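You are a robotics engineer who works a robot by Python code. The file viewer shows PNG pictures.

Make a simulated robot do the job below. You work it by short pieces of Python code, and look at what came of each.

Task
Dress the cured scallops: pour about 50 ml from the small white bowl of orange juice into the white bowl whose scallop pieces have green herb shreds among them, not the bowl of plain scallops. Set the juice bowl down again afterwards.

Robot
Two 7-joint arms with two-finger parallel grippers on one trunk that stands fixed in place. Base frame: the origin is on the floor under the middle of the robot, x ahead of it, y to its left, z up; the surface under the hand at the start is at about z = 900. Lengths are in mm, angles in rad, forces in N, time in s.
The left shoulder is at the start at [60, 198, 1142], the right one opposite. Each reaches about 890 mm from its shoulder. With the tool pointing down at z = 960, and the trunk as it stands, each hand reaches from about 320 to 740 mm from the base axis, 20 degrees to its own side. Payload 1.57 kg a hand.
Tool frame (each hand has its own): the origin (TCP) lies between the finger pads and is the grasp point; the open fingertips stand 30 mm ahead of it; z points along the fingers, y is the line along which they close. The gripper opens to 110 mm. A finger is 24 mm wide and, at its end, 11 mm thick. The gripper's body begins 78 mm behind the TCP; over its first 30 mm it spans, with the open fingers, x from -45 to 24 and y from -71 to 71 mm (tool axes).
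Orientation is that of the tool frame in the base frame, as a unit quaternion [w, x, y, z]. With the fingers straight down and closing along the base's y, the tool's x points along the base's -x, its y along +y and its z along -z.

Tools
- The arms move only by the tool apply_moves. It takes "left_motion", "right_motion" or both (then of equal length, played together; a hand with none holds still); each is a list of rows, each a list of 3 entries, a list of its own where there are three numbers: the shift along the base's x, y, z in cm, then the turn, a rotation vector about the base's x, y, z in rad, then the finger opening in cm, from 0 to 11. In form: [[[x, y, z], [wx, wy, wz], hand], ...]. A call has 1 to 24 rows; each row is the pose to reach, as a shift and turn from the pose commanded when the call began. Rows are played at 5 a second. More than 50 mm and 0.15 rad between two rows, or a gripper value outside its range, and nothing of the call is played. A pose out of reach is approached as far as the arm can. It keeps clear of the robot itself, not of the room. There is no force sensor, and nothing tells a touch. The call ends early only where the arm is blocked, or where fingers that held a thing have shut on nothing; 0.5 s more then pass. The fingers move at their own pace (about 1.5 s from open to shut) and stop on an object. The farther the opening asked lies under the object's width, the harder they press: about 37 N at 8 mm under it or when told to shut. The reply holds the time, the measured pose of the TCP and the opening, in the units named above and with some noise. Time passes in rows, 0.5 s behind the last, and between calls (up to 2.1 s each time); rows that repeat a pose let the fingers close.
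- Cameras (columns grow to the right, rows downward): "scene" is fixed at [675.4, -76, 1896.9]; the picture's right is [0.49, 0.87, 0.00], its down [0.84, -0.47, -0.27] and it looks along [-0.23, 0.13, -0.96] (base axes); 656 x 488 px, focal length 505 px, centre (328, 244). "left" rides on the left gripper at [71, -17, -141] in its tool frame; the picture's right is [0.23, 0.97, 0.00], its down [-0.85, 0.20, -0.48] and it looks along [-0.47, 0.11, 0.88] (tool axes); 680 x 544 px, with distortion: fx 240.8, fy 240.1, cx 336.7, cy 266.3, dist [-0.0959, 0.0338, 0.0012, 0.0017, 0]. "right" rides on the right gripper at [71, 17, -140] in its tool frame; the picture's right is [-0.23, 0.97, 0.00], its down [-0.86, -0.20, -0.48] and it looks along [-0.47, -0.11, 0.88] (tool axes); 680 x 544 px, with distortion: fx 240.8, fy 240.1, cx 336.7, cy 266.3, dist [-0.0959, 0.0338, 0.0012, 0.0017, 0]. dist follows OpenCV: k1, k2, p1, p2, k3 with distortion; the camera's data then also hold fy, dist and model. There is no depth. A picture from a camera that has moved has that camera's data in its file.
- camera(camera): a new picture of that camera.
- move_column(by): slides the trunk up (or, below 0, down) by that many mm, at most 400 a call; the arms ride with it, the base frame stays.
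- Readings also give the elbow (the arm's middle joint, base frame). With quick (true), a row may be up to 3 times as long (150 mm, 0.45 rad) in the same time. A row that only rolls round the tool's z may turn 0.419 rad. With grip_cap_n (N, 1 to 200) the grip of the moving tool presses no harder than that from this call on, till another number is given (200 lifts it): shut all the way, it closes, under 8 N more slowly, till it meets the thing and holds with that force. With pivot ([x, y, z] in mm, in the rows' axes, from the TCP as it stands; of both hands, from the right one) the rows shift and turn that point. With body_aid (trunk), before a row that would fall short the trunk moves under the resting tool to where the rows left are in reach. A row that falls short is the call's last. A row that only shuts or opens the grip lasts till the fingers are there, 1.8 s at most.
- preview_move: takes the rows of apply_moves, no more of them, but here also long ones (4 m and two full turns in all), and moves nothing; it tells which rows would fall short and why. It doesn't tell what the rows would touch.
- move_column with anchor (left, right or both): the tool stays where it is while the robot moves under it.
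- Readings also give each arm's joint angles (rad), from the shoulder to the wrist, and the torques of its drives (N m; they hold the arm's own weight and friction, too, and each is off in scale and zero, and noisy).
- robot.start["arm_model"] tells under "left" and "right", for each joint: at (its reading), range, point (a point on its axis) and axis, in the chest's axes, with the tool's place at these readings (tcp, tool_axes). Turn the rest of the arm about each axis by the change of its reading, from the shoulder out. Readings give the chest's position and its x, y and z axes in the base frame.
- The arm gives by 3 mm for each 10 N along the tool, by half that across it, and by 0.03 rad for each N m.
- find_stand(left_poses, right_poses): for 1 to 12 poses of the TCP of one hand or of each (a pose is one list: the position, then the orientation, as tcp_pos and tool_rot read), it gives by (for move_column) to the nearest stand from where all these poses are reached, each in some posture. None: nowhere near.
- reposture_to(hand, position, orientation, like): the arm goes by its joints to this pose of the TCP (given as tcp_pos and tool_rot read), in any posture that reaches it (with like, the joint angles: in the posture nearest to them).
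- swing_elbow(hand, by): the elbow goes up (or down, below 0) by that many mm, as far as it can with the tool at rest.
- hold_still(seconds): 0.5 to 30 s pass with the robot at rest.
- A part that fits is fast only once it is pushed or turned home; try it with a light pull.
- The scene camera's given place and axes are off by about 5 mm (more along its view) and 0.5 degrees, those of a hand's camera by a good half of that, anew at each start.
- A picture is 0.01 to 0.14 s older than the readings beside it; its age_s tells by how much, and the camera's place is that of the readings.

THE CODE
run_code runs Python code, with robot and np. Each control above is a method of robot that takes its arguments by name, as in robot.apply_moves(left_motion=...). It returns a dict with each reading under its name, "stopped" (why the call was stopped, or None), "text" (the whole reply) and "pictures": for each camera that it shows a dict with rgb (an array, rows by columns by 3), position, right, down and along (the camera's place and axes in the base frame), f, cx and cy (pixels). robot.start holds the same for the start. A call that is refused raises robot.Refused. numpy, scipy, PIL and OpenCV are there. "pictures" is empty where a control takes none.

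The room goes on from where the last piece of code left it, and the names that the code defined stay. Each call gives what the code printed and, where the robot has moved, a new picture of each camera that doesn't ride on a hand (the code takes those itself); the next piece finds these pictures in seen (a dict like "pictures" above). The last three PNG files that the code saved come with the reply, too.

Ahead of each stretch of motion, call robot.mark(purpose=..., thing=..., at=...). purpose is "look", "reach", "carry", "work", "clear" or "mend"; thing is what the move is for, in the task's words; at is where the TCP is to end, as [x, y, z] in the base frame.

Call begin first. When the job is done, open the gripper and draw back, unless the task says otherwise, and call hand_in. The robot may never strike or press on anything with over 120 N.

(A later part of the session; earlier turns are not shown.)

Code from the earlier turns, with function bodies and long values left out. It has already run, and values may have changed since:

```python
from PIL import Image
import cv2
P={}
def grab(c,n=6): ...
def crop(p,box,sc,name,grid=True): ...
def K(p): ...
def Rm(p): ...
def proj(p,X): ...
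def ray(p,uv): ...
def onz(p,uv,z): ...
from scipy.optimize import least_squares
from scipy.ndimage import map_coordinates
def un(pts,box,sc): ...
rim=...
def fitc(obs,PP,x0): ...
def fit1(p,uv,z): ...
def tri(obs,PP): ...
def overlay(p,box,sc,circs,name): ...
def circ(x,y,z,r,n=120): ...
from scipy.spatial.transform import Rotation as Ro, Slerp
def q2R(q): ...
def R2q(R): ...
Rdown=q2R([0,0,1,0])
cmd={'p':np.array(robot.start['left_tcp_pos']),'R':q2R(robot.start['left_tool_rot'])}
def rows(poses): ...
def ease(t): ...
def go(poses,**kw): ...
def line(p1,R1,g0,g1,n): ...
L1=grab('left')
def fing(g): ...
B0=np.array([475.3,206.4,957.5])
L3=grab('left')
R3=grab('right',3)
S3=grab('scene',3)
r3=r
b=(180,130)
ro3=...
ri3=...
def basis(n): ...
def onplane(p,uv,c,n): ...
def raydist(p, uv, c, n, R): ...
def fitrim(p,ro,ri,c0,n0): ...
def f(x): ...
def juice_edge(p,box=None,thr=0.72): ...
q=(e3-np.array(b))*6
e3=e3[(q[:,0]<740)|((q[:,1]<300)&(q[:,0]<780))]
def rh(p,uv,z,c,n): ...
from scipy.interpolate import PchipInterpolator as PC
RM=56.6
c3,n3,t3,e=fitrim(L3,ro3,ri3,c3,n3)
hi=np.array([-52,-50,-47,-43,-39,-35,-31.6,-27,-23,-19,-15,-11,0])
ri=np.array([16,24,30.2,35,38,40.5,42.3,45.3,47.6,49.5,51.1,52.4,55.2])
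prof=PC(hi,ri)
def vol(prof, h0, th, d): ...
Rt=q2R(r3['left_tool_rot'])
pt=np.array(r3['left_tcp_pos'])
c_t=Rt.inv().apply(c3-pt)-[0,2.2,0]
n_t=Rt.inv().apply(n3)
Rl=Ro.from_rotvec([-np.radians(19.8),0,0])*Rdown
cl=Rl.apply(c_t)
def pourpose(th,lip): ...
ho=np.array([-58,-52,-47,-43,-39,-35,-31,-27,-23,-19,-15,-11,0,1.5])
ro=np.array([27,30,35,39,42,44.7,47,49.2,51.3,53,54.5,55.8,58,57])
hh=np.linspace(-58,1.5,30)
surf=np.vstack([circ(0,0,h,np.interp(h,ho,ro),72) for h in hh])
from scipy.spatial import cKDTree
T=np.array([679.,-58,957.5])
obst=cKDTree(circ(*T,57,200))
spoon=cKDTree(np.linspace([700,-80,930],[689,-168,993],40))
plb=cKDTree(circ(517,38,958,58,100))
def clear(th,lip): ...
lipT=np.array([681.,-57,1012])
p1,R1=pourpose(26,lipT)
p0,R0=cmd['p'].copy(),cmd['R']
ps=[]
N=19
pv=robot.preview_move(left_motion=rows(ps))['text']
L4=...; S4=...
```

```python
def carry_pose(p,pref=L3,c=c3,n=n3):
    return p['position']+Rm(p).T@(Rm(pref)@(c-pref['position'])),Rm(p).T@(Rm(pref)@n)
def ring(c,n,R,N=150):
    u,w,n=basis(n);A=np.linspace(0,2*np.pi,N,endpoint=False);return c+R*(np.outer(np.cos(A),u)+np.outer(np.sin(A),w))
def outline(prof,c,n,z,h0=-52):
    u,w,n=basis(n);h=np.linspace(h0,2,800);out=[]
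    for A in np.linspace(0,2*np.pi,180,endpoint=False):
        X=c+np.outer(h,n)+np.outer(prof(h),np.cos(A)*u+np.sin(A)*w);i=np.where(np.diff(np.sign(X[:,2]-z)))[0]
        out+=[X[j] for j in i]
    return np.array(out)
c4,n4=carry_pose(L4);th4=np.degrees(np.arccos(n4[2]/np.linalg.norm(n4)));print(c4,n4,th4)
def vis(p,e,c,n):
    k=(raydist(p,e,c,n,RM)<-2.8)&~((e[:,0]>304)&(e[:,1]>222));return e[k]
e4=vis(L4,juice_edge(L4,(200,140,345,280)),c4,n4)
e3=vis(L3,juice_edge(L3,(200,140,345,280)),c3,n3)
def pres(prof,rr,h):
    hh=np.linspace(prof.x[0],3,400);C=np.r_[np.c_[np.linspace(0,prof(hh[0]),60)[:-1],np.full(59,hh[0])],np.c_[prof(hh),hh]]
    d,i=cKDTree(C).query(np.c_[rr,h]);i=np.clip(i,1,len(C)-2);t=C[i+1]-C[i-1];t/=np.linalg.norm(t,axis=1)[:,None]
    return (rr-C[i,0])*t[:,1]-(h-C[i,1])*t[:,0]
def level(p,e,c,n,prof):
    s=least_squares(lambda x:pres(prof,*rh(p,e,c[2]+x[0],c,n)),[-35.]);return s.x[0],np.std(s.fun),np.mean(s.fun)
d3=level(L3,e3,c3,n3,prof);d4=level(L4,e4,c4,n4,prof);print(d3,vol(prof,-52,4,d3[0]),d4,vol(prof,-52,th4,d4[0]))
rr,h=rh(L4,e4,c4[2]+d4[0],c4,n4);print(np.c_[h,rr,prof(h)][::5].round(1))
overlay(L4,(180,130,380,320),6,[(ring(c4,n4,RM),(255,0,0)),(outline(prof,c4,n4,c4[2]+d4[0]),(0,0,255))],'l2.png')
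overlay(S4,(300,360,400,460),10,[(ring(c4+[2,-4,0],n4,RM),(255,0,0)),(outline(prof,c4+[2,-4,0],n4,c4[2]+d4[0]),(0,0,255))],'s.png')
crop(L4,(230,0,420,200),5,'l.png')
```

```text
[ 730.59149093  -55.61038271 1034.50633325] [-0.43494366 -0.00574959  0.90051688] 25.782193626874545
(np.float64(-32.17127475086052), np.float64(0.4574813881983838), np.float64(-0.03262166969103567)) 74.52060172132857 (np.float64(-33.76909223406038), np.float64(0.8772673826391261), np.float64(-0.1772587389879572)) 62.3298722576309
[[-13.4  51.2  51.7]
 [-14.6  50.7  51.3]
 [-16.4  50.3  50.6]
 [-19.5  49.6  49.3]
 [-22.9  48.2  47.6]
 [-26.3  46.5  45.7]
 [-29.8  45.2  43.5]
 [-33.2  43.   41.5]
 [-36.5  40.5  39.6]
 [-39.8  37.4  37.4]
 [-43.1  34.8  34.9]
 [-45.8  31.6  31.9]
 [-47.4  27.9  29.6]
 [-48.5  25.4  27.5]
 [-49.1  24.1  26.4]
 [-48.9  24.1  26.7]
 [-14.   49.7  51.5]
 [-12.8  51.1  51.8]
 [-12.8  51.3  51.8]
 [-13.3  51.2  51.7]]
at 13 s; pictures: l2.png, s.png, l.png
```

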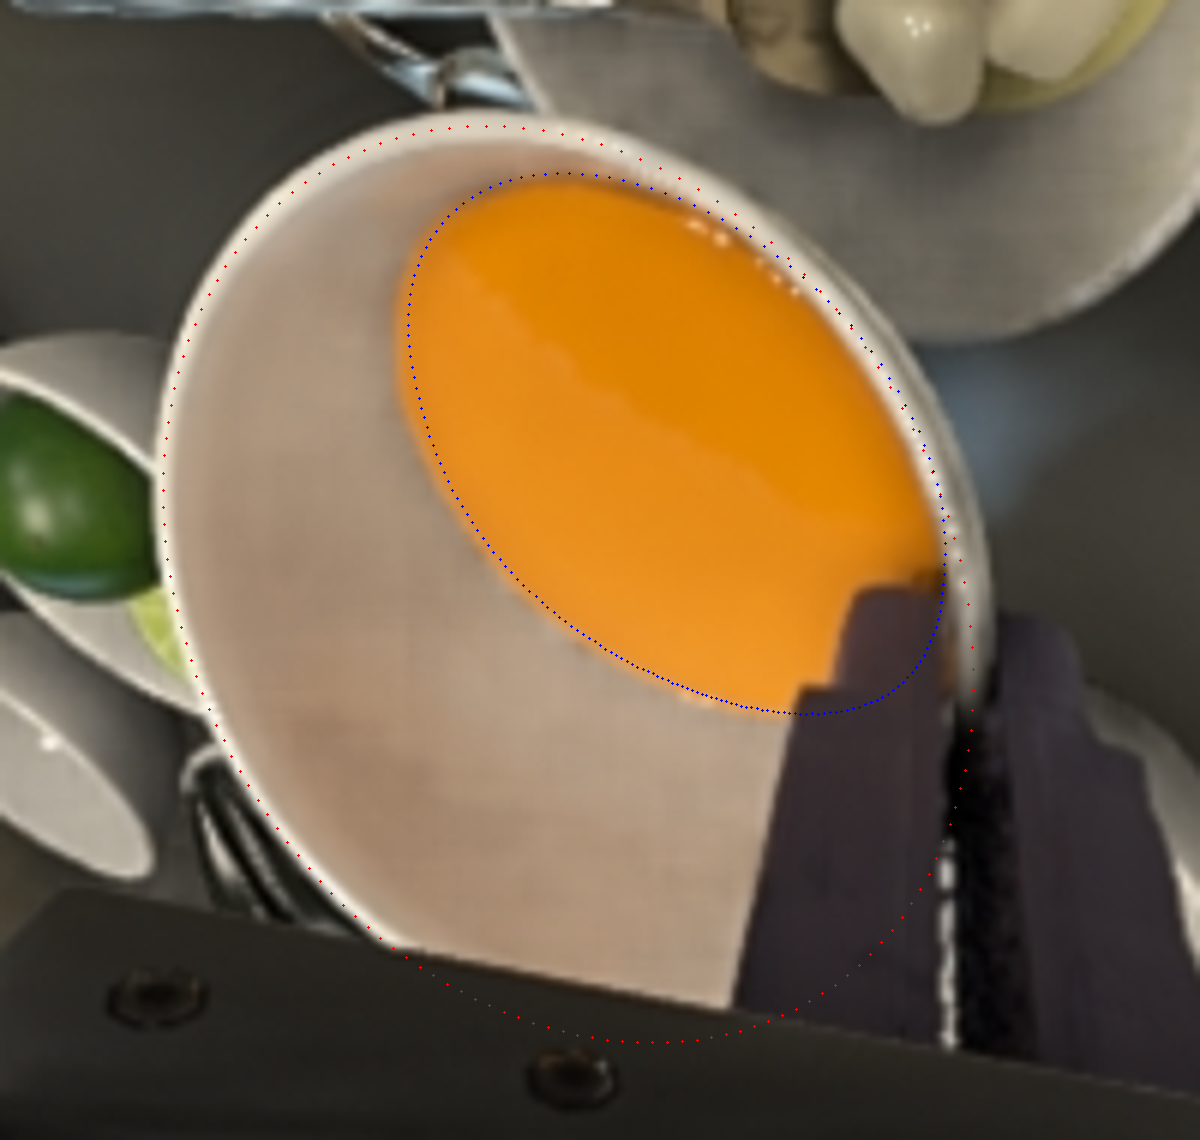

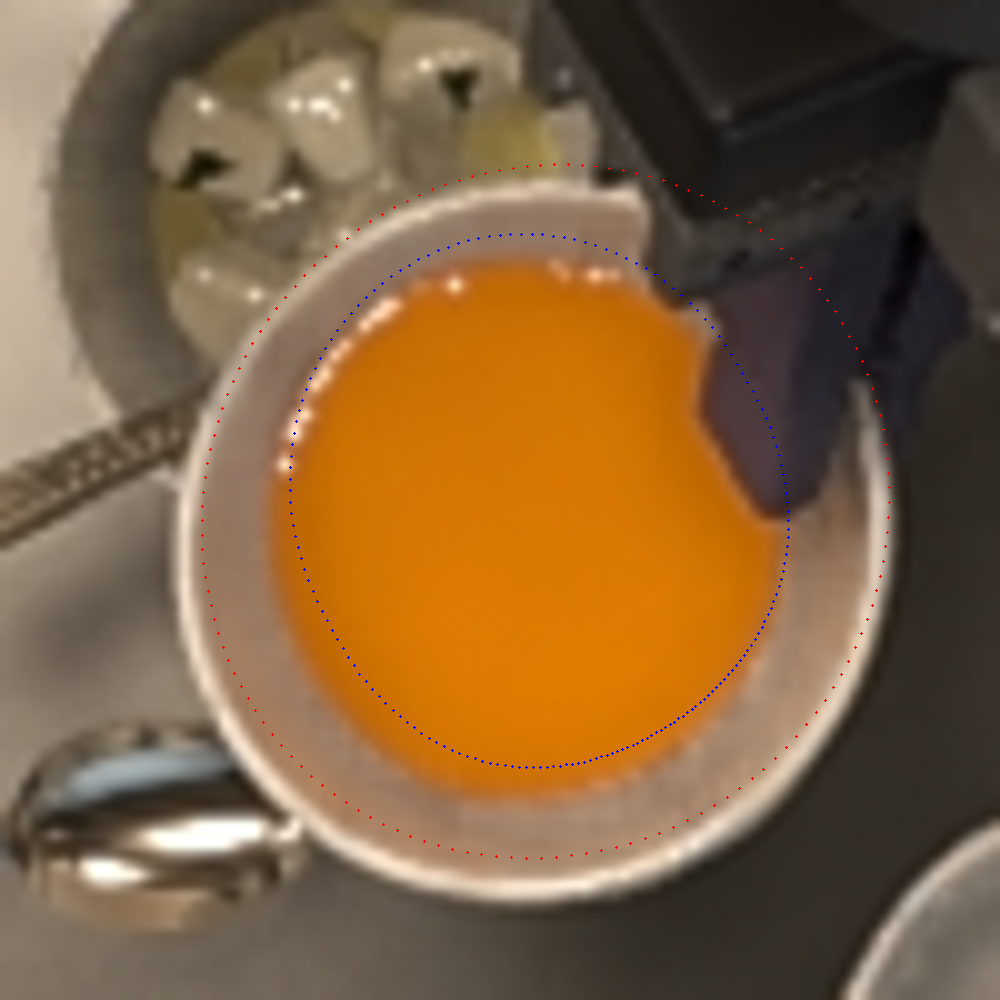

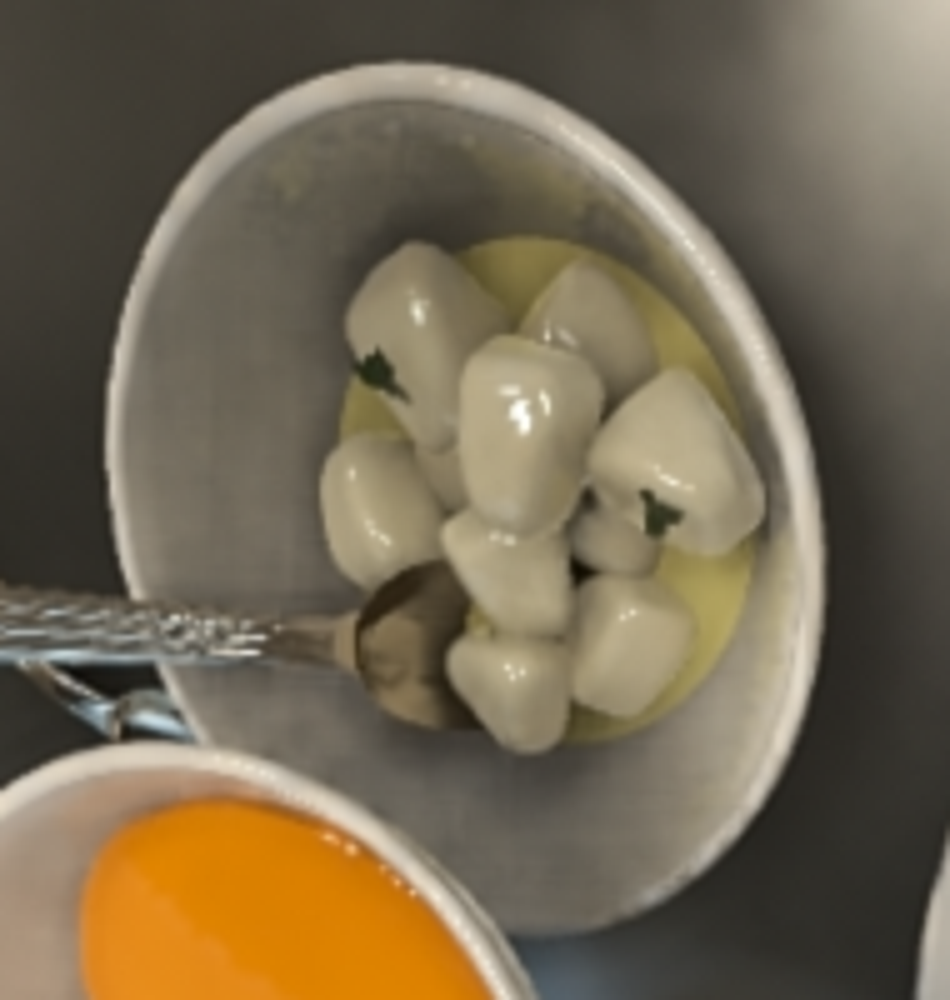

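```python
def outer_edge(p,c,n,R=58.,win=2.2,N=120,minc=18):
    uv=proj(p,ring(c,n,R,N));t=np.roll(uv,-1,0)-np.roll(uv,1,0);t/=np.linalg.norm(t,axis=1)[:,None];nr=np.c_[t[:,1],-t[:,0]]
    nr*=np.sign(((uv-uv.mean(0))*nr).sum(1))[:,None]
    g=p['rgb'].astype(float).mean(2);s=np.arange(-win,win+.01,.1);out=[]
    for q,m in zip(uv,nr):
        if not(4<q[0]<g.shape[1]-4 and 4<q[1]<g.shape[0]-4): continue
        X=q+np.outer(s,m)-.5;I=map_coordinates(g,[X[:,1],X[:,0]],order=3);d=np.gradient(I,s);i=d.argmin()
        if 1<i<len(s)-2 and d[i]<-minc: out.append(q+s[i]*m)
    return np.array(out)
def fitcen(p,e,c,n):
    s=least_squares(lambda x:np.r_[raydist(p,e,x,n,RM)-1.5,(x-c)/10],c,loss='soft_l1',f_scale=.3);return s.x,s.fun[:-3]
Z=np.array([0,0,1.])
views={}
def addview(name,p,c,n,state,hand=False,win=2.2):
    for w in (win,1.6):
        e=outer_edge(p,c,n,win=w)
        if hand: e=e[(e[:,0]<300)&(e[:,1]<284)]
        c,res=fitcen(p,e,c,n)
    e=e[np.abs(res)<.8]
    uv=proj(p,ring(c,n,58));box=[max(0,int(uv[:,0].min())),max(0,int(uv[:,1].min())),int(uv[:,0].max()),int(uv[:,1].max())]
    j=juice_edge(p,box,thr=.63);j=j[(raydist(p,j,c,n,RM)<-3.2)&(j[:,0]<676)]
    if hand: j=j[~((j[:,0]>304)&(j[:,1]>222))]
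    views[name]=dict(p=p,e=e,j=j,c=c,n=n,state=state,hand=hand);print(name,c.round(1),len(e),res[np.abs(res)<.8].std().round(2),len(j))
addview('s0',P['scene'],np.array([476.5,203.5,957]),Z,0)
addview('l0',P['left'],np.array([477.3,208.2,957.5]),Z,0)
addview('r0',P['right'],np.array([473,207,957.5]),Z,0)
addview('l1',L1,np.array([475.3,208.3,957.5]),Z,0)
addview('l3',L3,c3,n3,3,True)
addview('r3',R3,c3+[-2,-2,0],n3,3,win=5)
addview('s3',S3,c3+[2,-5,0],n3,3,win=3)
addview('l4',L4,c4,n4,4,True)
addview('s4',S4,c4+[5,-8,0],n4,4)
def show(names,fn='o.png',extra=None):
    tiles=[]
    for k in names:
        v=views[k];uv=proj(v['p'],ring(v['c'],v['n'],62));m=(uv.min(0)+uv.max(0))/2;hw=int((uv.max(0)-uv.min(0)).max()/2)+3
        box=(int(m[0])-hw,int(m[1])-hw,int(m[0])+hw,int(m[1])+hw);sc=480/(2*hw)
        im=np.array(Image.fromarray(v['p']['rgb']).crop(box).resize((480,480),Image.BICUBIC))
        for pts,col in [(v['e'],(255,0,0)),(v['j'],(0,0,255))]+([(extra[k],(0,255,0))] if extra else []):
            for q in (pts-box[:2])*sc: cv2.circle(im,(int(q[0]),int(q[1])),1,col,-1)
        tiles.append(im)
    while len(tiles)%3: tiles.append(tiles[0]*0)
    Image.fromarray(np.vstack([np.hstack(tiles[i:i+3]) for i in range(0,len(tiles),3)])).save(fn)
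show(list(views))
```

```text
s0 [477.6 201.6 963. ] 108 0.28 80
l0 [477.7 208.  956.5] 100 0.19 92
r0 [473.1 211.2 952.3] 120 0.2 82
l1 [476.  206.9 954.6] 100 0.25 144
l3 [ 501.9  194.5 1050.2] 48 0.15 116
r3 [ 500.1  199.9 1045.2] 56 0.3 61
s3 [ 503.2  189.7 1053.9] 91 0.26 89
l4 [ 731.4  -56.7 1033. ] 56 0.13 85
s4 [ 734.8  -63.7 1043. ] 100 0.32 105
at 13 s; pictures: o.png
```

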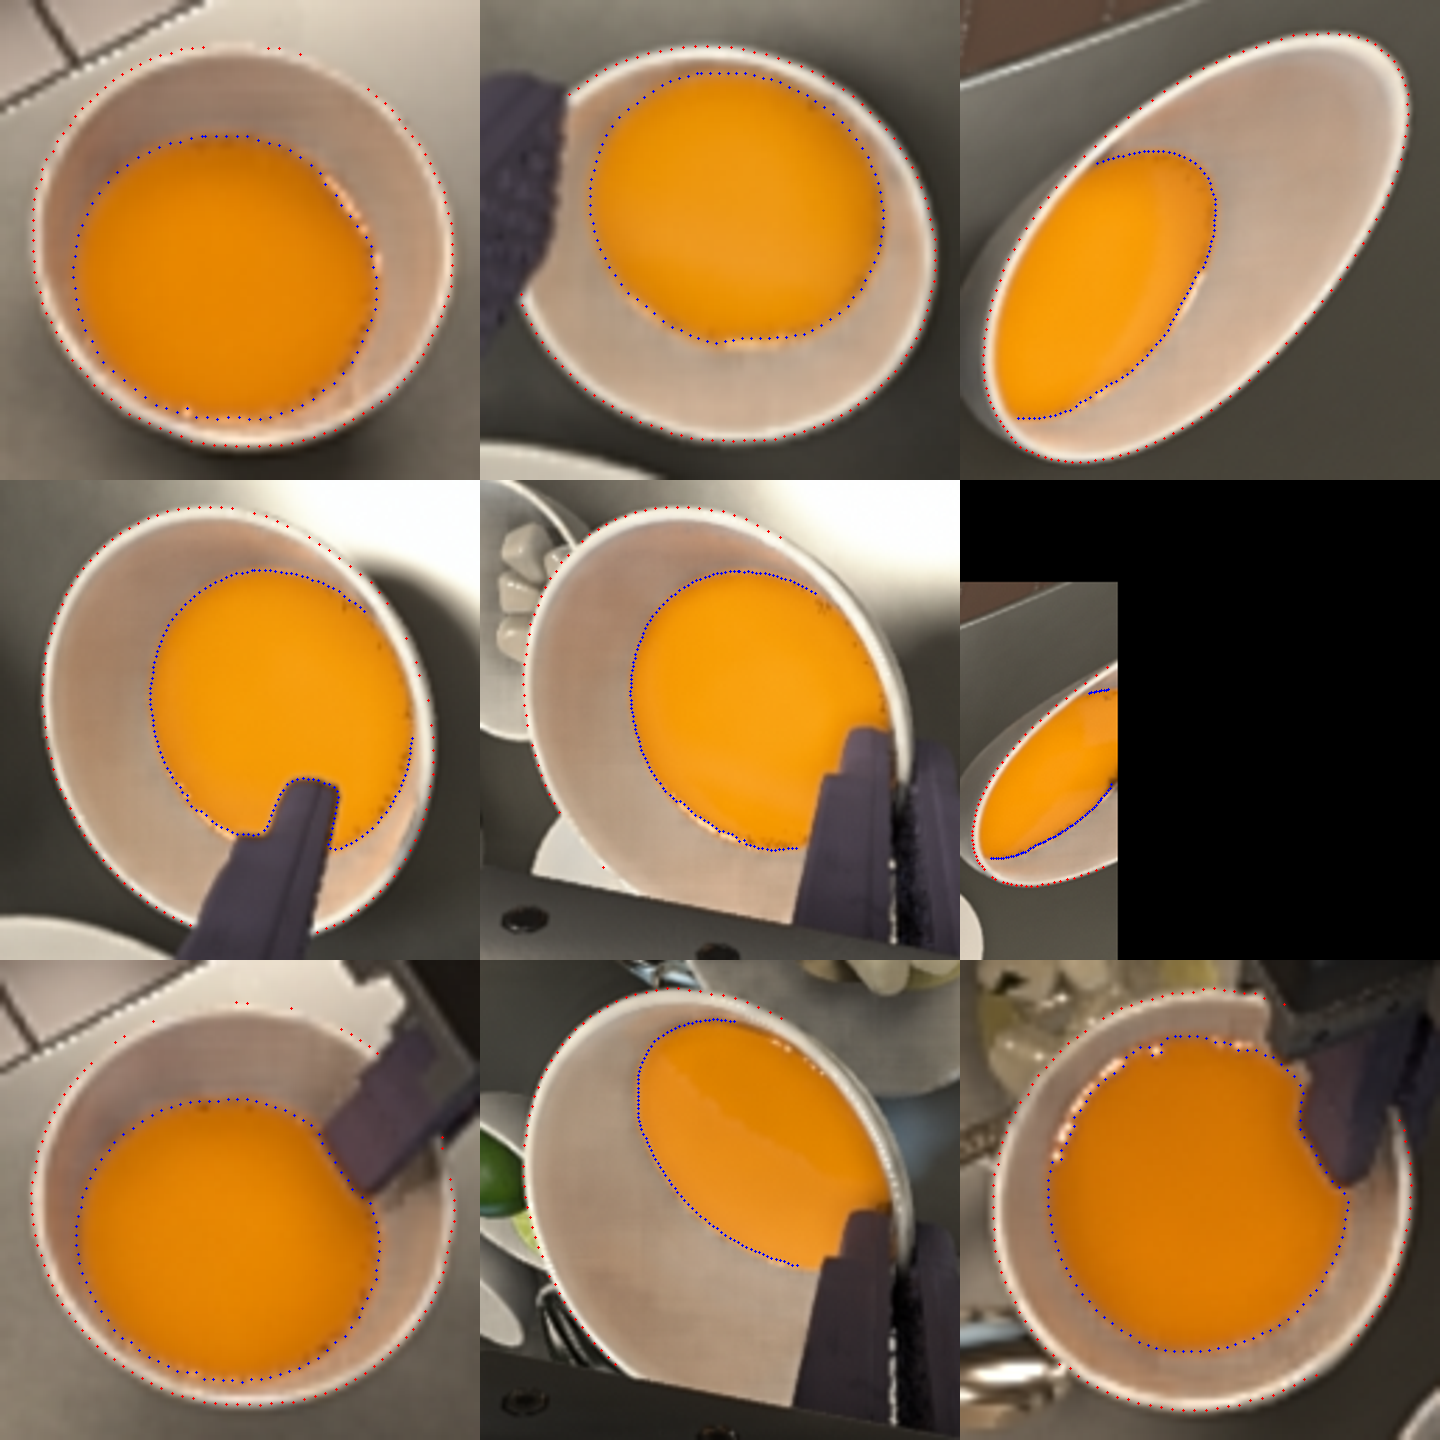

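```python
from scipy.optimize import brentq
from scipy.interpolate import CubicSpline
def hullfilter(j,tol=.5):
    H=cv2.convexHull(j.astype(np.float32));return j[[cv2.pointPolygonTest(H,(float(a),float(b)),True)<tol for a,b in j]]
for k,v in views.items(): v['j']=hullfilter(v['j'],.35 if k[0]=='s' else .6)
for v in views.values(): v['ve']=ray(v['p'],v['e']);v['vj']=ray(v['p'],v['j'])
RM=56.0
# profile in polar form about the rim centre: rho(phi), phi from the rim (0) down to the axis (90)
PH=np.array([0,12,24,36,48,60,72,90.])
def mkprof(rho):
    ph=np.linspace(-4,90,300);dep=rho[-1]
    rr=CubicSpline(PH,rho,bc_type=('not-a-knot',(1,0.)))(ph)
    return np.c_[rr*np.cos(np.radians(ph)),-rr*np.sin(np.radians(ph))],ph,rr
def volp(C,th,d):
    r_=np.maximum(C[:,0],1e-3);h=C[:,1];th=np.radians(max(th,1.5))
    x=np.clip((h*np.cos(th)-d)/np.sin(th)/r_,-1,1)
    return -np.trapezoid(r_**2*(np.arccos(x)-x*np.sqrt(1-x*x)),h)/1000
def lev(C,th,V): return brentq(lambda d:volp(C,th,d)-V,-70,0)
def jres(v,c,n,d,pr):
    o=v['p']['position'];X=o+v['vj']*((c[2]+d-o[2])/v['vj'][:,2])[:,None]-c;h=X@n;rho=np.linalg.norm(X,axis=1)
    return rho-np.interp(np.degrees(np.arcsin(-h/rho)),pr[1],pr[2])
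def eres(v,c,n):
    o=v['p']['position'];V=v['ve'];X=o+V*(((c-o)@n)/(V@n))[:,None]-c;rr=np.linalg.norm(X,axis=1);er=X/rr[:,None]
    m=np.cross(np.cross(n,er),V);m/=np.linalg.norm(m,axis=1)[:,None]
    return (rr-RM)*np.abs((m*er).sum(1))-1.5
handp={3:L3,4:L4}
def joint(names,Vidx,nV,V0s,verbose=True):
    rho0=np.array([54.6,53.2,52.6,52.5,54,55,53.5,51.])
    u,w,_=basis(n3)
    def unpack(x):
        pr=mkprof(x[:8]);nn=n3+x[8]*u+x[9]*w;nn/=np.linalg.norm(nn);out={}
        for i,k in enumerate(names):
            v=views[k];c=v['c']+x[10+nV+3*i:13+nV+3*i]
            n=Z if v['state']==0 else carry_pose(handp[v['state']],n=nn)[1];n=n/np.linalg.norm(n)
            th=np.degrees(np.arccos(min(1,n[2])));out[k]=(c,n,th,lev(pr[0],th,x[10+Vidx.get(k,0)]))
        return pr,out
    def f(x):
        pr,out=unpack(x);R=[]
        for k in names:
            c,n,th,d=out[k];R+=[eres(views[k],c,n),jres(views[k],c,n,d,pr)*.7]
        R+=[(x[:8]-rho0)*np.array([1,.2,.1,.1,.1,.1,.1,.1]),x[10+nV:]*.01]
        return np.concatenate(R)
    s=least_squares(f,np.r_[rho0,0,0,V0s,np.zeros(3*len(names))],loss='soft_l1',f_scale=.3,x_scale='jac',max_nfev=60)
    pr,out=unpack(s.x)
    if verbose:
        print('rho',s.x[:8].round(1),'dn',np.degrees(s.x[8:10]).round(2),'V',s.x[10:10+nV].round(1))
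        for k in names:
            c,n,th,d=out[k];jr=jres(views[k],c,n,d,pr);print(k,c.round(1),round(th,1),round(d,1),eres(views[k],c,n).std().round(2),np.median(jr).round(2),jr.std().round(2))
    return s.x,pr,out
x,pr,out=joint(list(views),{},1,[72.])
print(pr[0][::20].round(1).tolist())
for th in range(33,69,3): print(th,[round(volp(pr[0],th,-55.2*np.sin(np.radians(th))+.9+m),1) for m in (0,1,2,3)])
```

```text
Traceback (most recent call last):
  File "code16", line 44, in joint
    s=least_squares(f,np.r_[rho0,0,0,V0s,np.zeros(3*len(names))],loss='soft_l1',f_scale=.3,x_scale='jac',max_nfev=60)
  File "code16", line 39, in f
    pr,out=unpack(x);R=[]
           ~~~~~~^^^
  File "code16", line 36, in unpack
    th=np.degrees(np.arccos(min(1,n[2])));out[k]=(c,n,th,lev(pr[0],th,x[10+Vidx.get(k,0)]))
                                                         ~~~^^^^^^^^^^^^^^^^^^^^^^^^^^^^^^
  File "code16", line 19, in lev
    def lev(C,th,V): return brentq(lambda d:volp(C,th,d)-V,-70,0)
                            ~~~~~~^^^^^^^^^^^^^^^^^^^^^^^^^^^^^^^
ValueError: f(a) and f(b) must have different signs
at 13 s; pictures: none, as the robot has not moved
```

```python
def lev(C,th,V):
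    V=np.clip(V,1,max(1.5,volp(C,th,0)-1))
    try: return brentq(lambda d:volp(C,th,d)-V,-150,0)
    except ValueError: return -30.
import scipy.optimize as so
def least_squares(f,x0,**kw):
    x0=np.array(x0,float)
    if kw.get('x_scale',None) is not None and isinstance(kw['x_scale'],str):
        sc=np.ones(len(x0));sc[8:10]=.02;kw['x_scale']=sc
        s=so.least_squares(lambda d:f(x0+d),np.zeros(len(x0)),**kw);s.x=s.x+x0;return s
    return so.least_squares(f,x0,**kw)
x,pr,out=joint(list(views),{},1,[72.])
print(pr[0][::20].round(1).tolist())
for th in range(33,69,3): print(th,[round(float(volp(pr[0],th,-55.2*np.sin(np.radians(th))+.9+m)),1) for m in (0,1,2,3)])
```

```text
rho [54.7 51.3 51.8 52.6 52.5 52.8 45.8 51.4] dn [0.43 0.98] V [57.8]
s0 [479.6 198.7 972.6] 0.0 -31.2 0.28 -0.01 0.52
l0 [476.1 208.2 960. ] 0.0 -31.2 0.2 -0.2 0.45
r0 [472.7 207.8 955.9] 0.0 -31.2 0.22 0.01 0.6
l1 [475.2 207.8 956.7] 0.0 -31.2 0.26 0.14 0.7
l3 [ 501.2  197.1 1052.9] 3.1 -31.2 0.29 -0.11 0.39
r3 [ 498.7  192.7 1051.5] 3.1 -31.2 0.37 0.42 0.56
s3 [ 505.3  186.7 1063.6] 3.1 -31.2 0.26 0.08 0.54
l4 [ 729.2  -54.  1034.3] 25.4 -30.9 0.28 -0.02 0.35
s4 [ 734.5  -63.8 1049.7] 25.4 -30.9 0.3 0.01 0.8
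[[57.1, 4.0], [53.5, -2.1], [51.1, -7.7], [49.5, -13.1], [48.0, -18.6], [46.2, -24.0], [43.7, -29.2], [40.1, -33.7], [36.2, -37.8], [32.3, -42.3], [27.5, -45.5], [20.9, -45.1], [14.6, -43.5], [9.9, -45.5], [5.2, -49.4]]
33 [67.9, 73.8, 80.1, 86.6]
36 [55.4, 60.8, 66.4, 72.3]
39 [44.6, 49.5, 54.7, 60.1]
42 [35.3, 39.7, 44.5, 49.4]
45 [27.4, 31.3, 35.6, 40.1]
48 [21.0, 24.5, 28.2, 32.2]
51 [15.7, 18.8, 22.1, 25.7]
54 [11.1, 13.9, 16.9, 20.1]
57 [7.3, 9.7, 12.4, 15.3]
60 [4.3, 6.3, 8.7, 11.2]
63 [2.2, 3.8, 5.7, 7.9]
66 [0.9, 2.1, 3.5, 5.3]
at 13 s; pictures: none, as the robot has not moved
```

```python
SK=np.array([0,10,20,30,40,50,60,70,85.])
def mkprof2(r0,al):
    s=np.linspace(0,110,551);A=np.radians(np.interp(s,SK,np.r_[al,90]))
    r_=r0-np.r_[0,np.cumsum(np.sin(A[1:]))]*.2;h=-np.r_[0,np.cumsum(np.cos(A[1:]))]*.2
    r_=np.r_[r0+1,r_];h=np.r_[2,h];k=r_>0;r_=r_[k];h=h[k]
    return np.c_[r_,h],np.degrees(np.arctan2(-h,r_)),np.hypot(r_,h)
al0=np.array([19,18,22,29,38,52,75,88.])
ztrue={0:957.,3:1052.,4:1034.3}
def joint2(names,Vidx,V0s,fixV=None,verbose=True,sm=.08):
    nV=len(V0s);u,w,_=basis(n3);o=14+nV
    def unpack(x):
        pr=mkprof2(x[0],x[1:9]);nn=n3+np.radians(x[9])*u+np.radians(x[10])*w;nn/=np.linalg.norm(nn);out={}
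        for i,k in enumerate(names):
            v=views[k];c=v['c']+x[o+3*i:o+3+3*i]
            n=Z if v['state']==0 else carry_pose(handp[v['state']],n=nn)[1];n=n/np.linalg.norm(n)
            th=np.degrees(np.arccos(min(1,n[2])));out[k]=(c,n,th,lev(pr[0],th,x[14+Vidx.get(k,0)]))
        return pr,out
    def parts(x):
        pr,out=unpack(x);R={}
        for k in names:
            c,n,th,d=out[k];v=views[k];mm=(c-v['p']['position'])@v['p']['along']/v['p']['f']
            R[k]=(eres(v,c,n)-mm*x[11 if k[0]=='s' else 12],jres(v,c,n,d,pr)-mm*x[13],(c[2]-ztrue[v['state']])/(5 if k[0]=='s' else 3))
        return R
    def f(x):
        R=[]
        for e,j,z in parts(x).values(): R+=[e,j*.7,[z]]
        R+=[[(x[0]-54.5)*2],(x[1:9]-al0)*.04,np.diff(x[1:9]-al0,2)*sm,x[o:]*.01,np.maximum(x[1:9]-90,0),[x[13]*2]]
        if fixV: R+=[[(x[14]-fixV)*20]]
        return np.concatenate(R)
    x0=np.r_[54.5,al0,0,0,0,0,0,V0s,np.zeros(3*len(names))]
    if fixV: x0[14]=fixV
    s=so.least_squares(lambda d:f(x0+d),np.zeros(len(x0)),loss='soft_l1',f_scale=.4,max_nfev=50,diff_step=None);x=s.x+x0
    pr,out=unpack(x)
    print('cost',round(s.cost,1),'r0',x[0].round(1),'al',x[1:9].round(),'dn',x[9:11].round(2),'bias',x[11:14].round(2),'V',x[14:o].round(1),'floor',pr[0][-1,1].round(1))
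    if verbose:
        for k,(e,j,z) in parts(x).items():
            c,n,th,d=out[k];print(k,c.round(1),round(th,1),round(d,1),'below lip',round(-55.2*np.sin(np.radians(th))+.9-d,1),e.std().round(2),np.median(j).round(2),j.std().round(2))
    return x,pr,out
x,pr,out=joint2(list(views),{},[68.])
for th in range(30,69,3): print(th,[round(float(volp(pr[0],th,-55.2*np.sin(np.radians(th))+.9+m)),1) for m in (0,1,2,3)])
for V in (56,62,68,74,80): joint2(list(views),{},[68.],fixV=V,verbose=False)
```

```text
cost 67.2 r0 54.4 al [27. 17. 13. 30. 40. 53. 77. 90.] dn [0.22 0.97] bias [0.29 0.3  0.09] V [63.8] floor -48.4
s0 [477.6 201.5 963. ] 0.0 -31.4 below lip 32.3 0.28 0.05 0.55
l0 [477.5 207.9 957. ] 0.0 -31.4 below lip 32.3 0.2 -0.17 0.48
r0 [472.9 210.  953.5] 0.0 -31.4 below lip 32.3 0.25 0.06 0.62
l1 [475.6 207.3 955.6] 0.0 -31.4 below lip 32.3 0.26 0.13 0.74
l3 [ 501.5  196.5 1052.1] 3.1 -31.4 below lip 29.3 0.35 -0.11 0.42
r3 [ 499.1  194.6 1049.9] 3.1 -31.4 below lip 29.3 0.41 0.41 0.57
s3 [ 503.8  189.1 1055.8] 3.1 -31.4 below lip 29.3 0.26 0.07 0.56
l4 [ 729.9  -54.6 1033.6] 25.6 -31.1 below lip 8.2 0.33 -0.14 0.29
s4 [ 735.   -63.7 1042.9] 25.6 -31.1 below lip 8.2 0.3 0.07 0.71
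30 [90.1, 96.7, 103.6, 110.5]
33 [74.6, 80.7, 87.1, 93.7]
36 [60.9, 66.5, 72.4, 78.5]
39 [49.0, 54.2, 59.5, 65.1]
42 [39.0, 43.6, 48.4, 53.5]
45 [30.4, 34.6, 38.9, 43.5]
48 [23.2, 26.9, 30.8, 34.9]
51 [17.1, 20.4, 23.9, 27.6]
54 [12.1, 14.9, 18.0, 21.4]
57 [8.0, 10.5, 13.2, 16.1]
60 [4.9, 6.9, 9.2, 11.8]
63 [2.6, 4.2, 6.1, 8.3]
66 [1.1, 2.3, 3.8, 5.6]
cost 70.6 r0 54.5 al [29. 18. 13. 32. 41. 54. 90. 90.] dn [0.63 0.66] bias [0.37 0.18 0.49] V [56.] floor -45.6
cost 67.5 r0 54.5 al [27. 17. 13. 31. 40. 53. 80. 90.] dn [0.31 0.89] bias [0.32 0.27 0.19] V [62.] floor -47.8
cost 67.8 r0 54.5 al [26. 17. 13. 30. 41. 52. 71. 77.] dn [0.14 1.05] bias [ 0.26  0.32 -0.01] V [68.] floor -52.4
cost 69.5 r0 54.5 al [26. 17. 13. 29. 41. 54. 61. 51.] dn [0.11 1.06] bias [ 0.25  0.33 -0.04] V [74.] floor -59.0
cost 71.0 r0 54.5 al [26. 17. 13. 29. 41. 54. 59. 20.] dn [0.12 1.04] bias [ 0.26  0.33 -0.02] V [80.] floor -64.3
at 13 s; pictures: none, as the robot has not moved
```

```python
def lipz(th): return np.interp(th,[20,26,38,45,52,58,64],[1020,1012,1000,992,986,982,980])
def lipat(th): return [np.interp(th,[26,36],[681,680]),np.interp(th,[26,36],[-57,-54.5]),lipz(th)]
def tilt(ths): return [(*pourpose(t,lipat(t)),0) for t in ths]
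robot.mark(purpose='work',thing='pour orange juice into the bowl of scallops with green herb shreds',at=pourpose(55,lipat(55))[0].tolist())
ps=tilt(26+11*ease(np.arange(1,10)/9))
print(robot.preview_move(left_motion=rows(ps+tilt([42,48,54,60,64])))['text'])
r=go(ps);r5=r
fr=[]
for i in range(4):
    q=robot.camera(camera='left');fr.append(q['pictures']['left']);print(q['time_s'])
L5=grab('left',2);S5=grab('scene',3);R5=grab('right',2)
crop(L5,(170,40,420,300),4,'l2.png');crop(R5,(340,200,480,320),7,'r.png');crop(S5,(270,320,410,470),7,'s.png')
```

```text
every row is in reach
t 14.8 tcp [722.9, 0.2, 1036.1] want [7.2330e+02 7.0000e-01 1.0354e+03] rot err [ 0.09  0.01 -0.27] gap 5.3
Traceback (most recent call last):
  File "code19", line 11, in <module>
    q=robot.camera(camera='left');fr.append(q['pictures']['left']);print(q['time_s'])
                                                                         ~^^^^^^^^^^
KeyError: 'time_s'
at 16 s; pictures: scene
```

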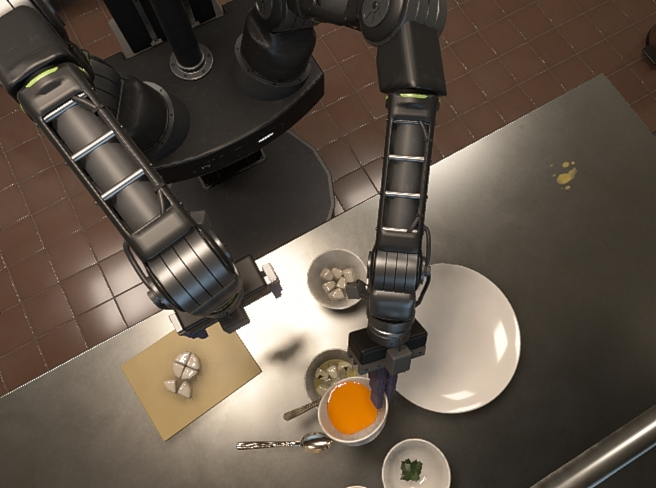

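```python
L5=grab('left',4);S5=grab('scene',4);R5=grab('right',2)
crop(L5,(170,40,420,300),4,'l2.png');crop(R5,(340,200,480,320),7,'r.png');crop(S5,(270,320,410,470),7,'s.png')
def addstate(i,L,S):
    handp[i]=L;c,n=carry_pose(L);ztrue[i]=c[2]
    addview('l%d'%i,L,c,n,i,True);addview('s%d'%i,S,c+[4.5,-8,5],n,i)
    for k in ('l%d'%i,'s%d'%i):
        v=views[k];v['j']=hullfilter(v['j'],.35 if k[0]=='s' else .6);v['ve']=ray(v['p'],v['e']);v['vj']=ray(v['p'],v['j'])
addstate(5,L5,S5)
x,pr,out=joint2(list(views),{},[64.])
def model_outline(k):
    c,n,th,d=out[k];C=pr[0];u,w,n=basis(n);o=[]
    for A in np.linspace(0,2*np.pi,120,endpoint=False):
        X=c+np.outer(C[:,1],n)+np.outer(C[:,0],np.cos(A)*u+np.sin(A)*w);o+=[X[j] for j in np.where(np.diff(np.sign(X[:,2]-c[2]-d)))[0]]
    return proj(views[k]['p'],np.array(o))
ks=['l3','l4','l5','s3','s4','s5'];show(ks,extra={k:model_outline(k) for k in ks})
crop(L5,(170,40,420,300),4,'l2.png');crop(S5,(270,320,410,470),7,'s.png')
```

```text
l5 [ 725.5  -54.9 1033.6] 55 0.16 67
s5 [ 727.9  -61.  1049.1] 104 0.35 97
cost 96.9 r0 52.5 al [16. 10. 14. 29. 42. 52. 90. 90.] dn [-0.11  1.14] bias [0.42 0.32 0.08] V [61.4] floor -46.9
s0 [476.8 202.7 959.1] 0.0 -31.8 below lip 32.7 0.28 0.11 0.55
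l0 [477.7 207.9 956.7] 0.0 -31.8 below lip 32.7 0.21 -0.26 0.5
r0 [472.9 210.3 953.3] 0.0 -31.8 below lip 32.7 0.25 0.09 0.6
l1 [475.7 207.2 955.4] 0.0 -31.8 below lip 32.7 0.27 0.05 0.75
l3 [ 501.7  196.3 1051.8] 2.9 -31.8 below lip 29.9 0.48 -0.06 0.45
r3 [ 499.2  194.5 1050.1] 2.9 -31.8 below lip 29.9 0.52 0.32 0.6
s3 [ 503.2  189.9 1053.3] 2.9 -31.8 below lip 29.9 0.26 0.1 0.55
l4 [ 730.2  -54.9 1033.4] 25.9 -31.4 below lip 8.2 0.25 0.1 0.31
s4 [ 735.1  -63.7 1040.8] 25.9 -31.4 below lip 8.2 0.27 0.21 0.68
l5 [ 722.6  -50.8 1034. ] 36.8 -31.3 below lip -0.9 0.9 -0.3 0.29
s5 [ 728.8  -60.7 1037.1] 36.8 -31.3 below lip -0.9 0.3 -0.15 1.02
at 22 s; pictures: o.png, l2.png, s.png
```

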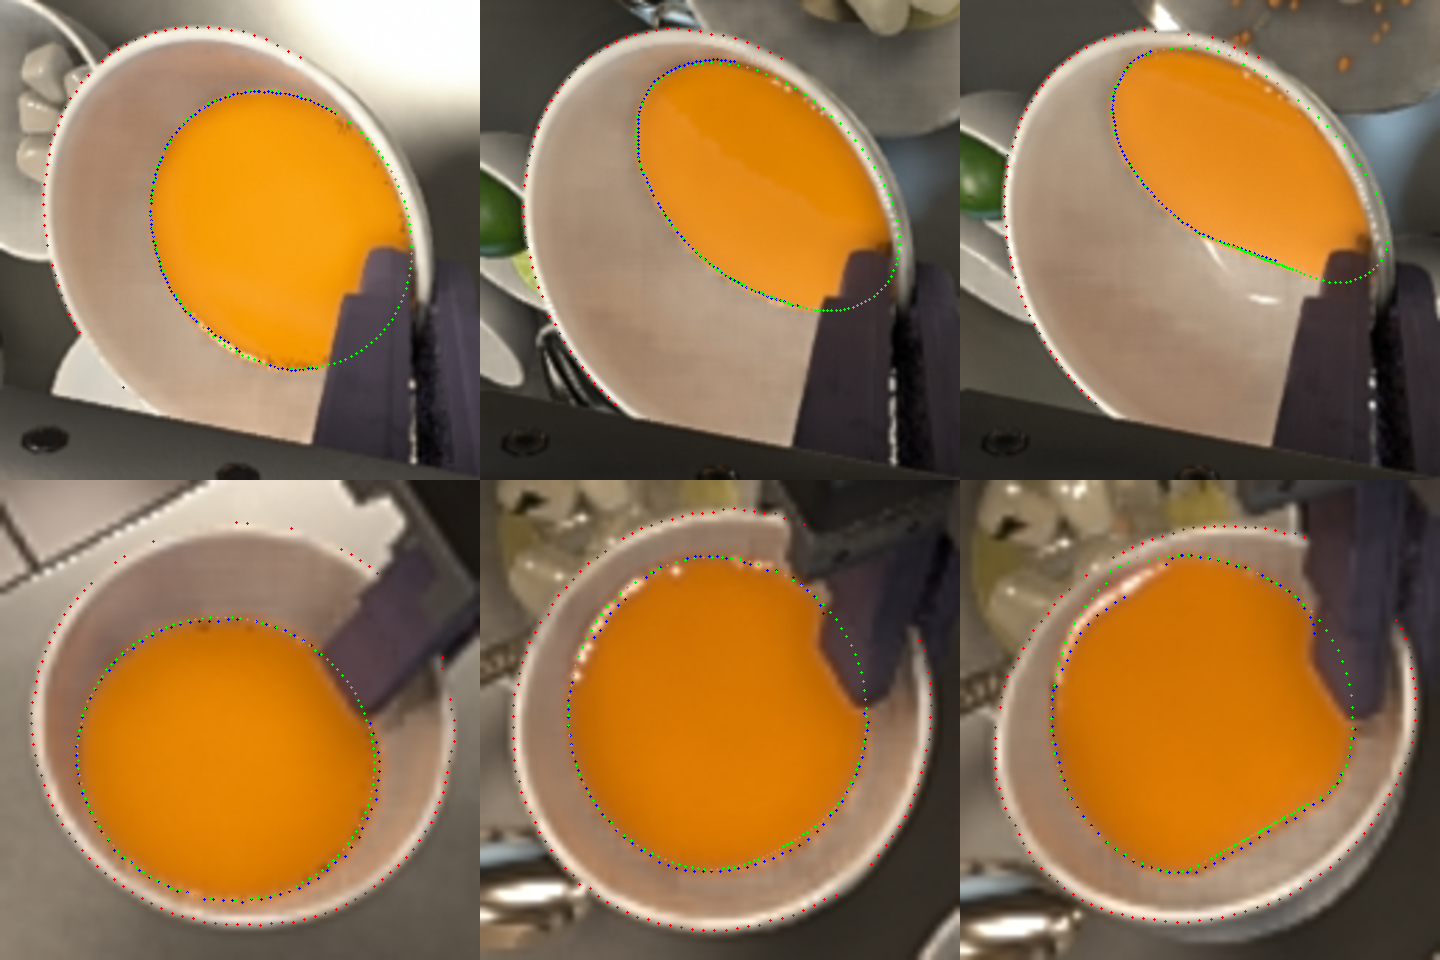

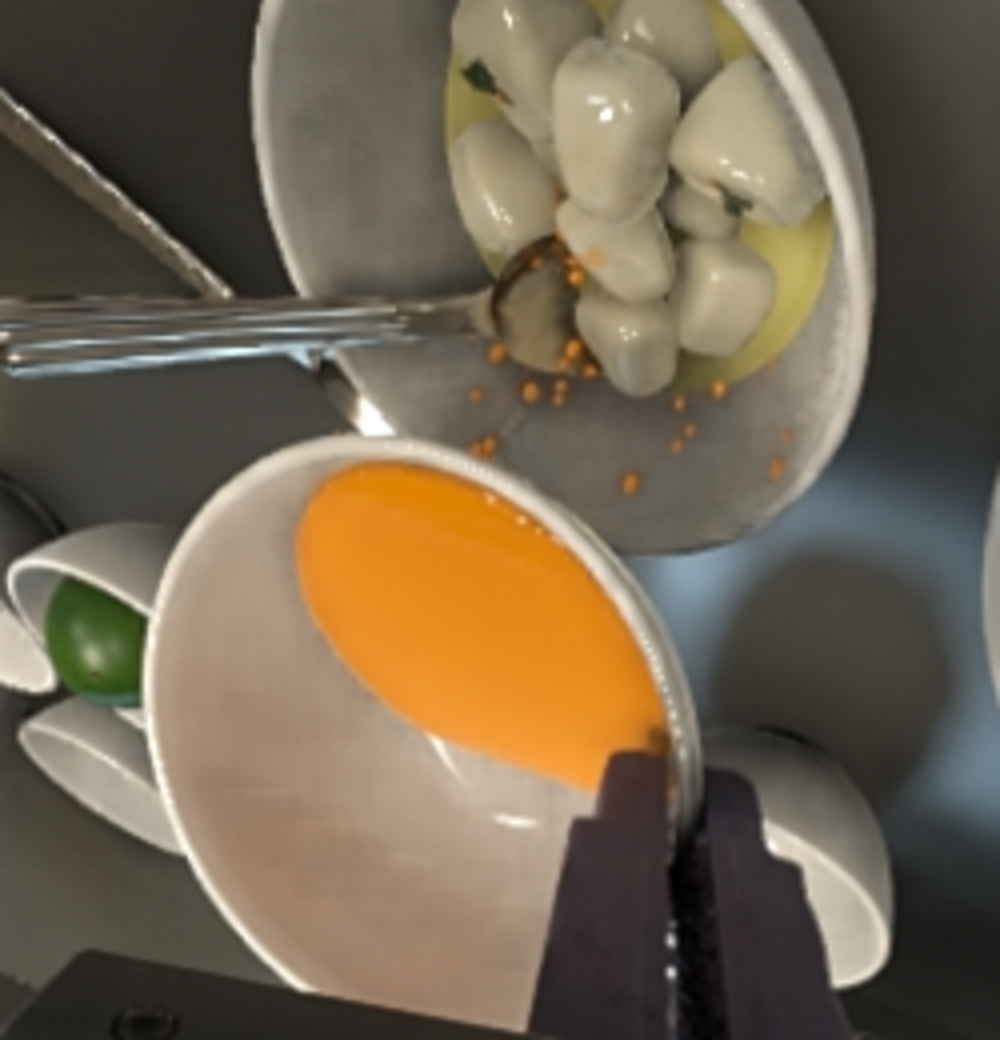

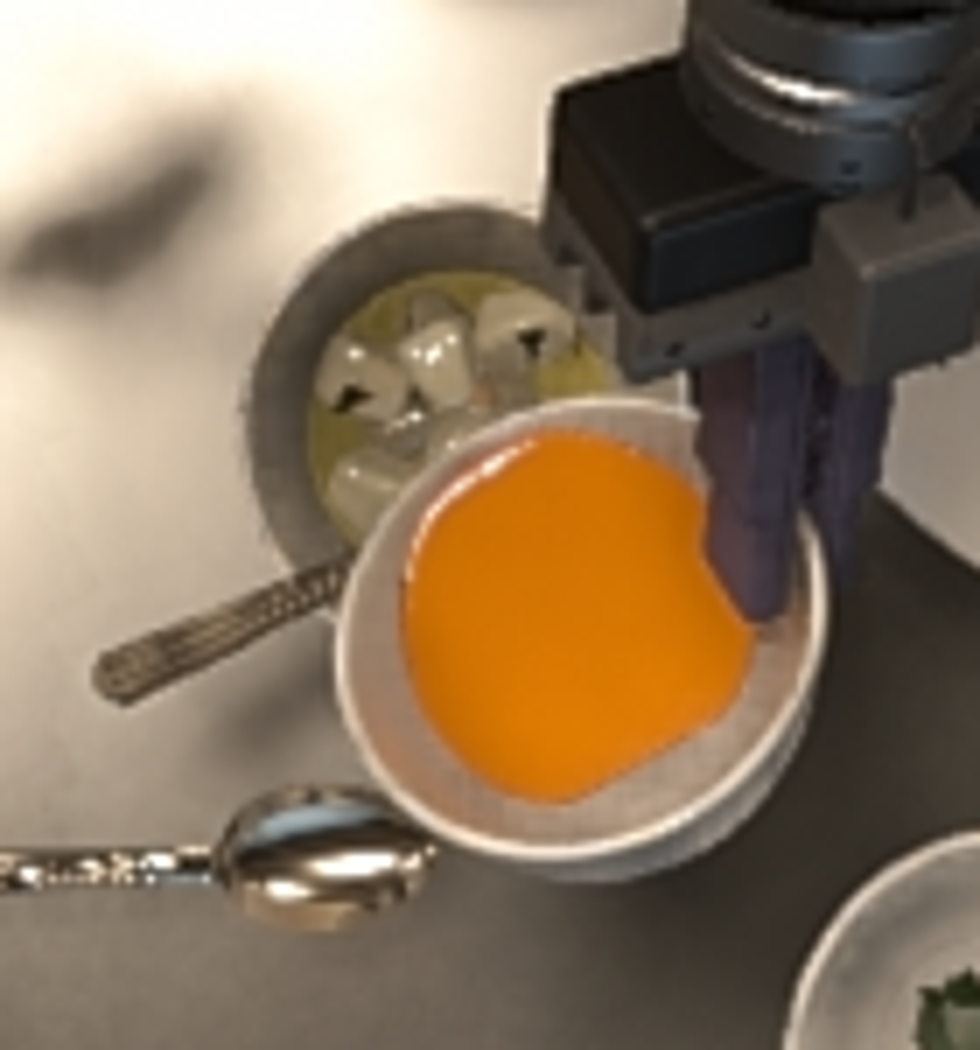

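```python
x,pr,out=joint2(list(views),{'l5':1,'s5':1},[64.,55.],sm=.04)
show(ks,extra={k:model_outline(k) for k in ks})
crop(fr[0],(170,0,420,300),4,'l2.png')
a_=np.array(crop(P['scene'],(280,335,380,455),7,'t.png'));b_=np.array(crop(S5,(280,335,380,455),7,'t.png'))
Image.fromarray(np.hstack([a_,b_])).save('t.png')
```

```text
cost 83.1 r0 54.3 al [35. 11. 14. 28. 40. 50. 80. 90.] dn [-0.41  0.93] bias [0.36 0.33 0.1 ] V [65.  56.6] floor -48.5
s0 [477.1 202.2 960.9] 0.0 -31.7 below lip 32.6 0.28 0.05 0.56
l0 [477.7 207.9 956.6] 0.0 -31.7 below lip 32.6 0.21 -0.23 0.5
r0 [472.9 210.3 953.2] 0.0 -31.7 below lip 32.6 0.25 0.1 0.61
l1 [475.7 207.2 955.4] 0.0 -31.7 below lip 32.6 0.27 0.06 0.76
l3 [ 501.6  196.2 1051.9] 3.1 -31.7 below lip 29.6 0.49 -0.1 0.44
r3 [ 499.4  195.3 1049.3] 3.1 -31.7 below lip 29.6 0.55 0.32 0.55
s3 [ 503.5  189.4 1054.7] 3.1 -31.7 below lip 29.6 0.27 0.07 0.54
l4 [ 730.2  -55.3 1032.9] 26.2 -31.3 below lip 7.8 0.38 -0.14 0.25
s4 [ 734.8  -63.7 1042.6] 26.2 -31.3 below lip 7.8 0.25 -0.06 0.61
l5 [ 726.9  -55.8 1032.1] 37.1 -32.6 below lip 0.2 0.21 -0.03 0.32
s5 [ 728.5  -60.9 1041.5] 37.1 -32.6 below lip 0.2 0.26 0.31 0.95
at 22 s; pictures: o.png, l2.png, t.png
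```

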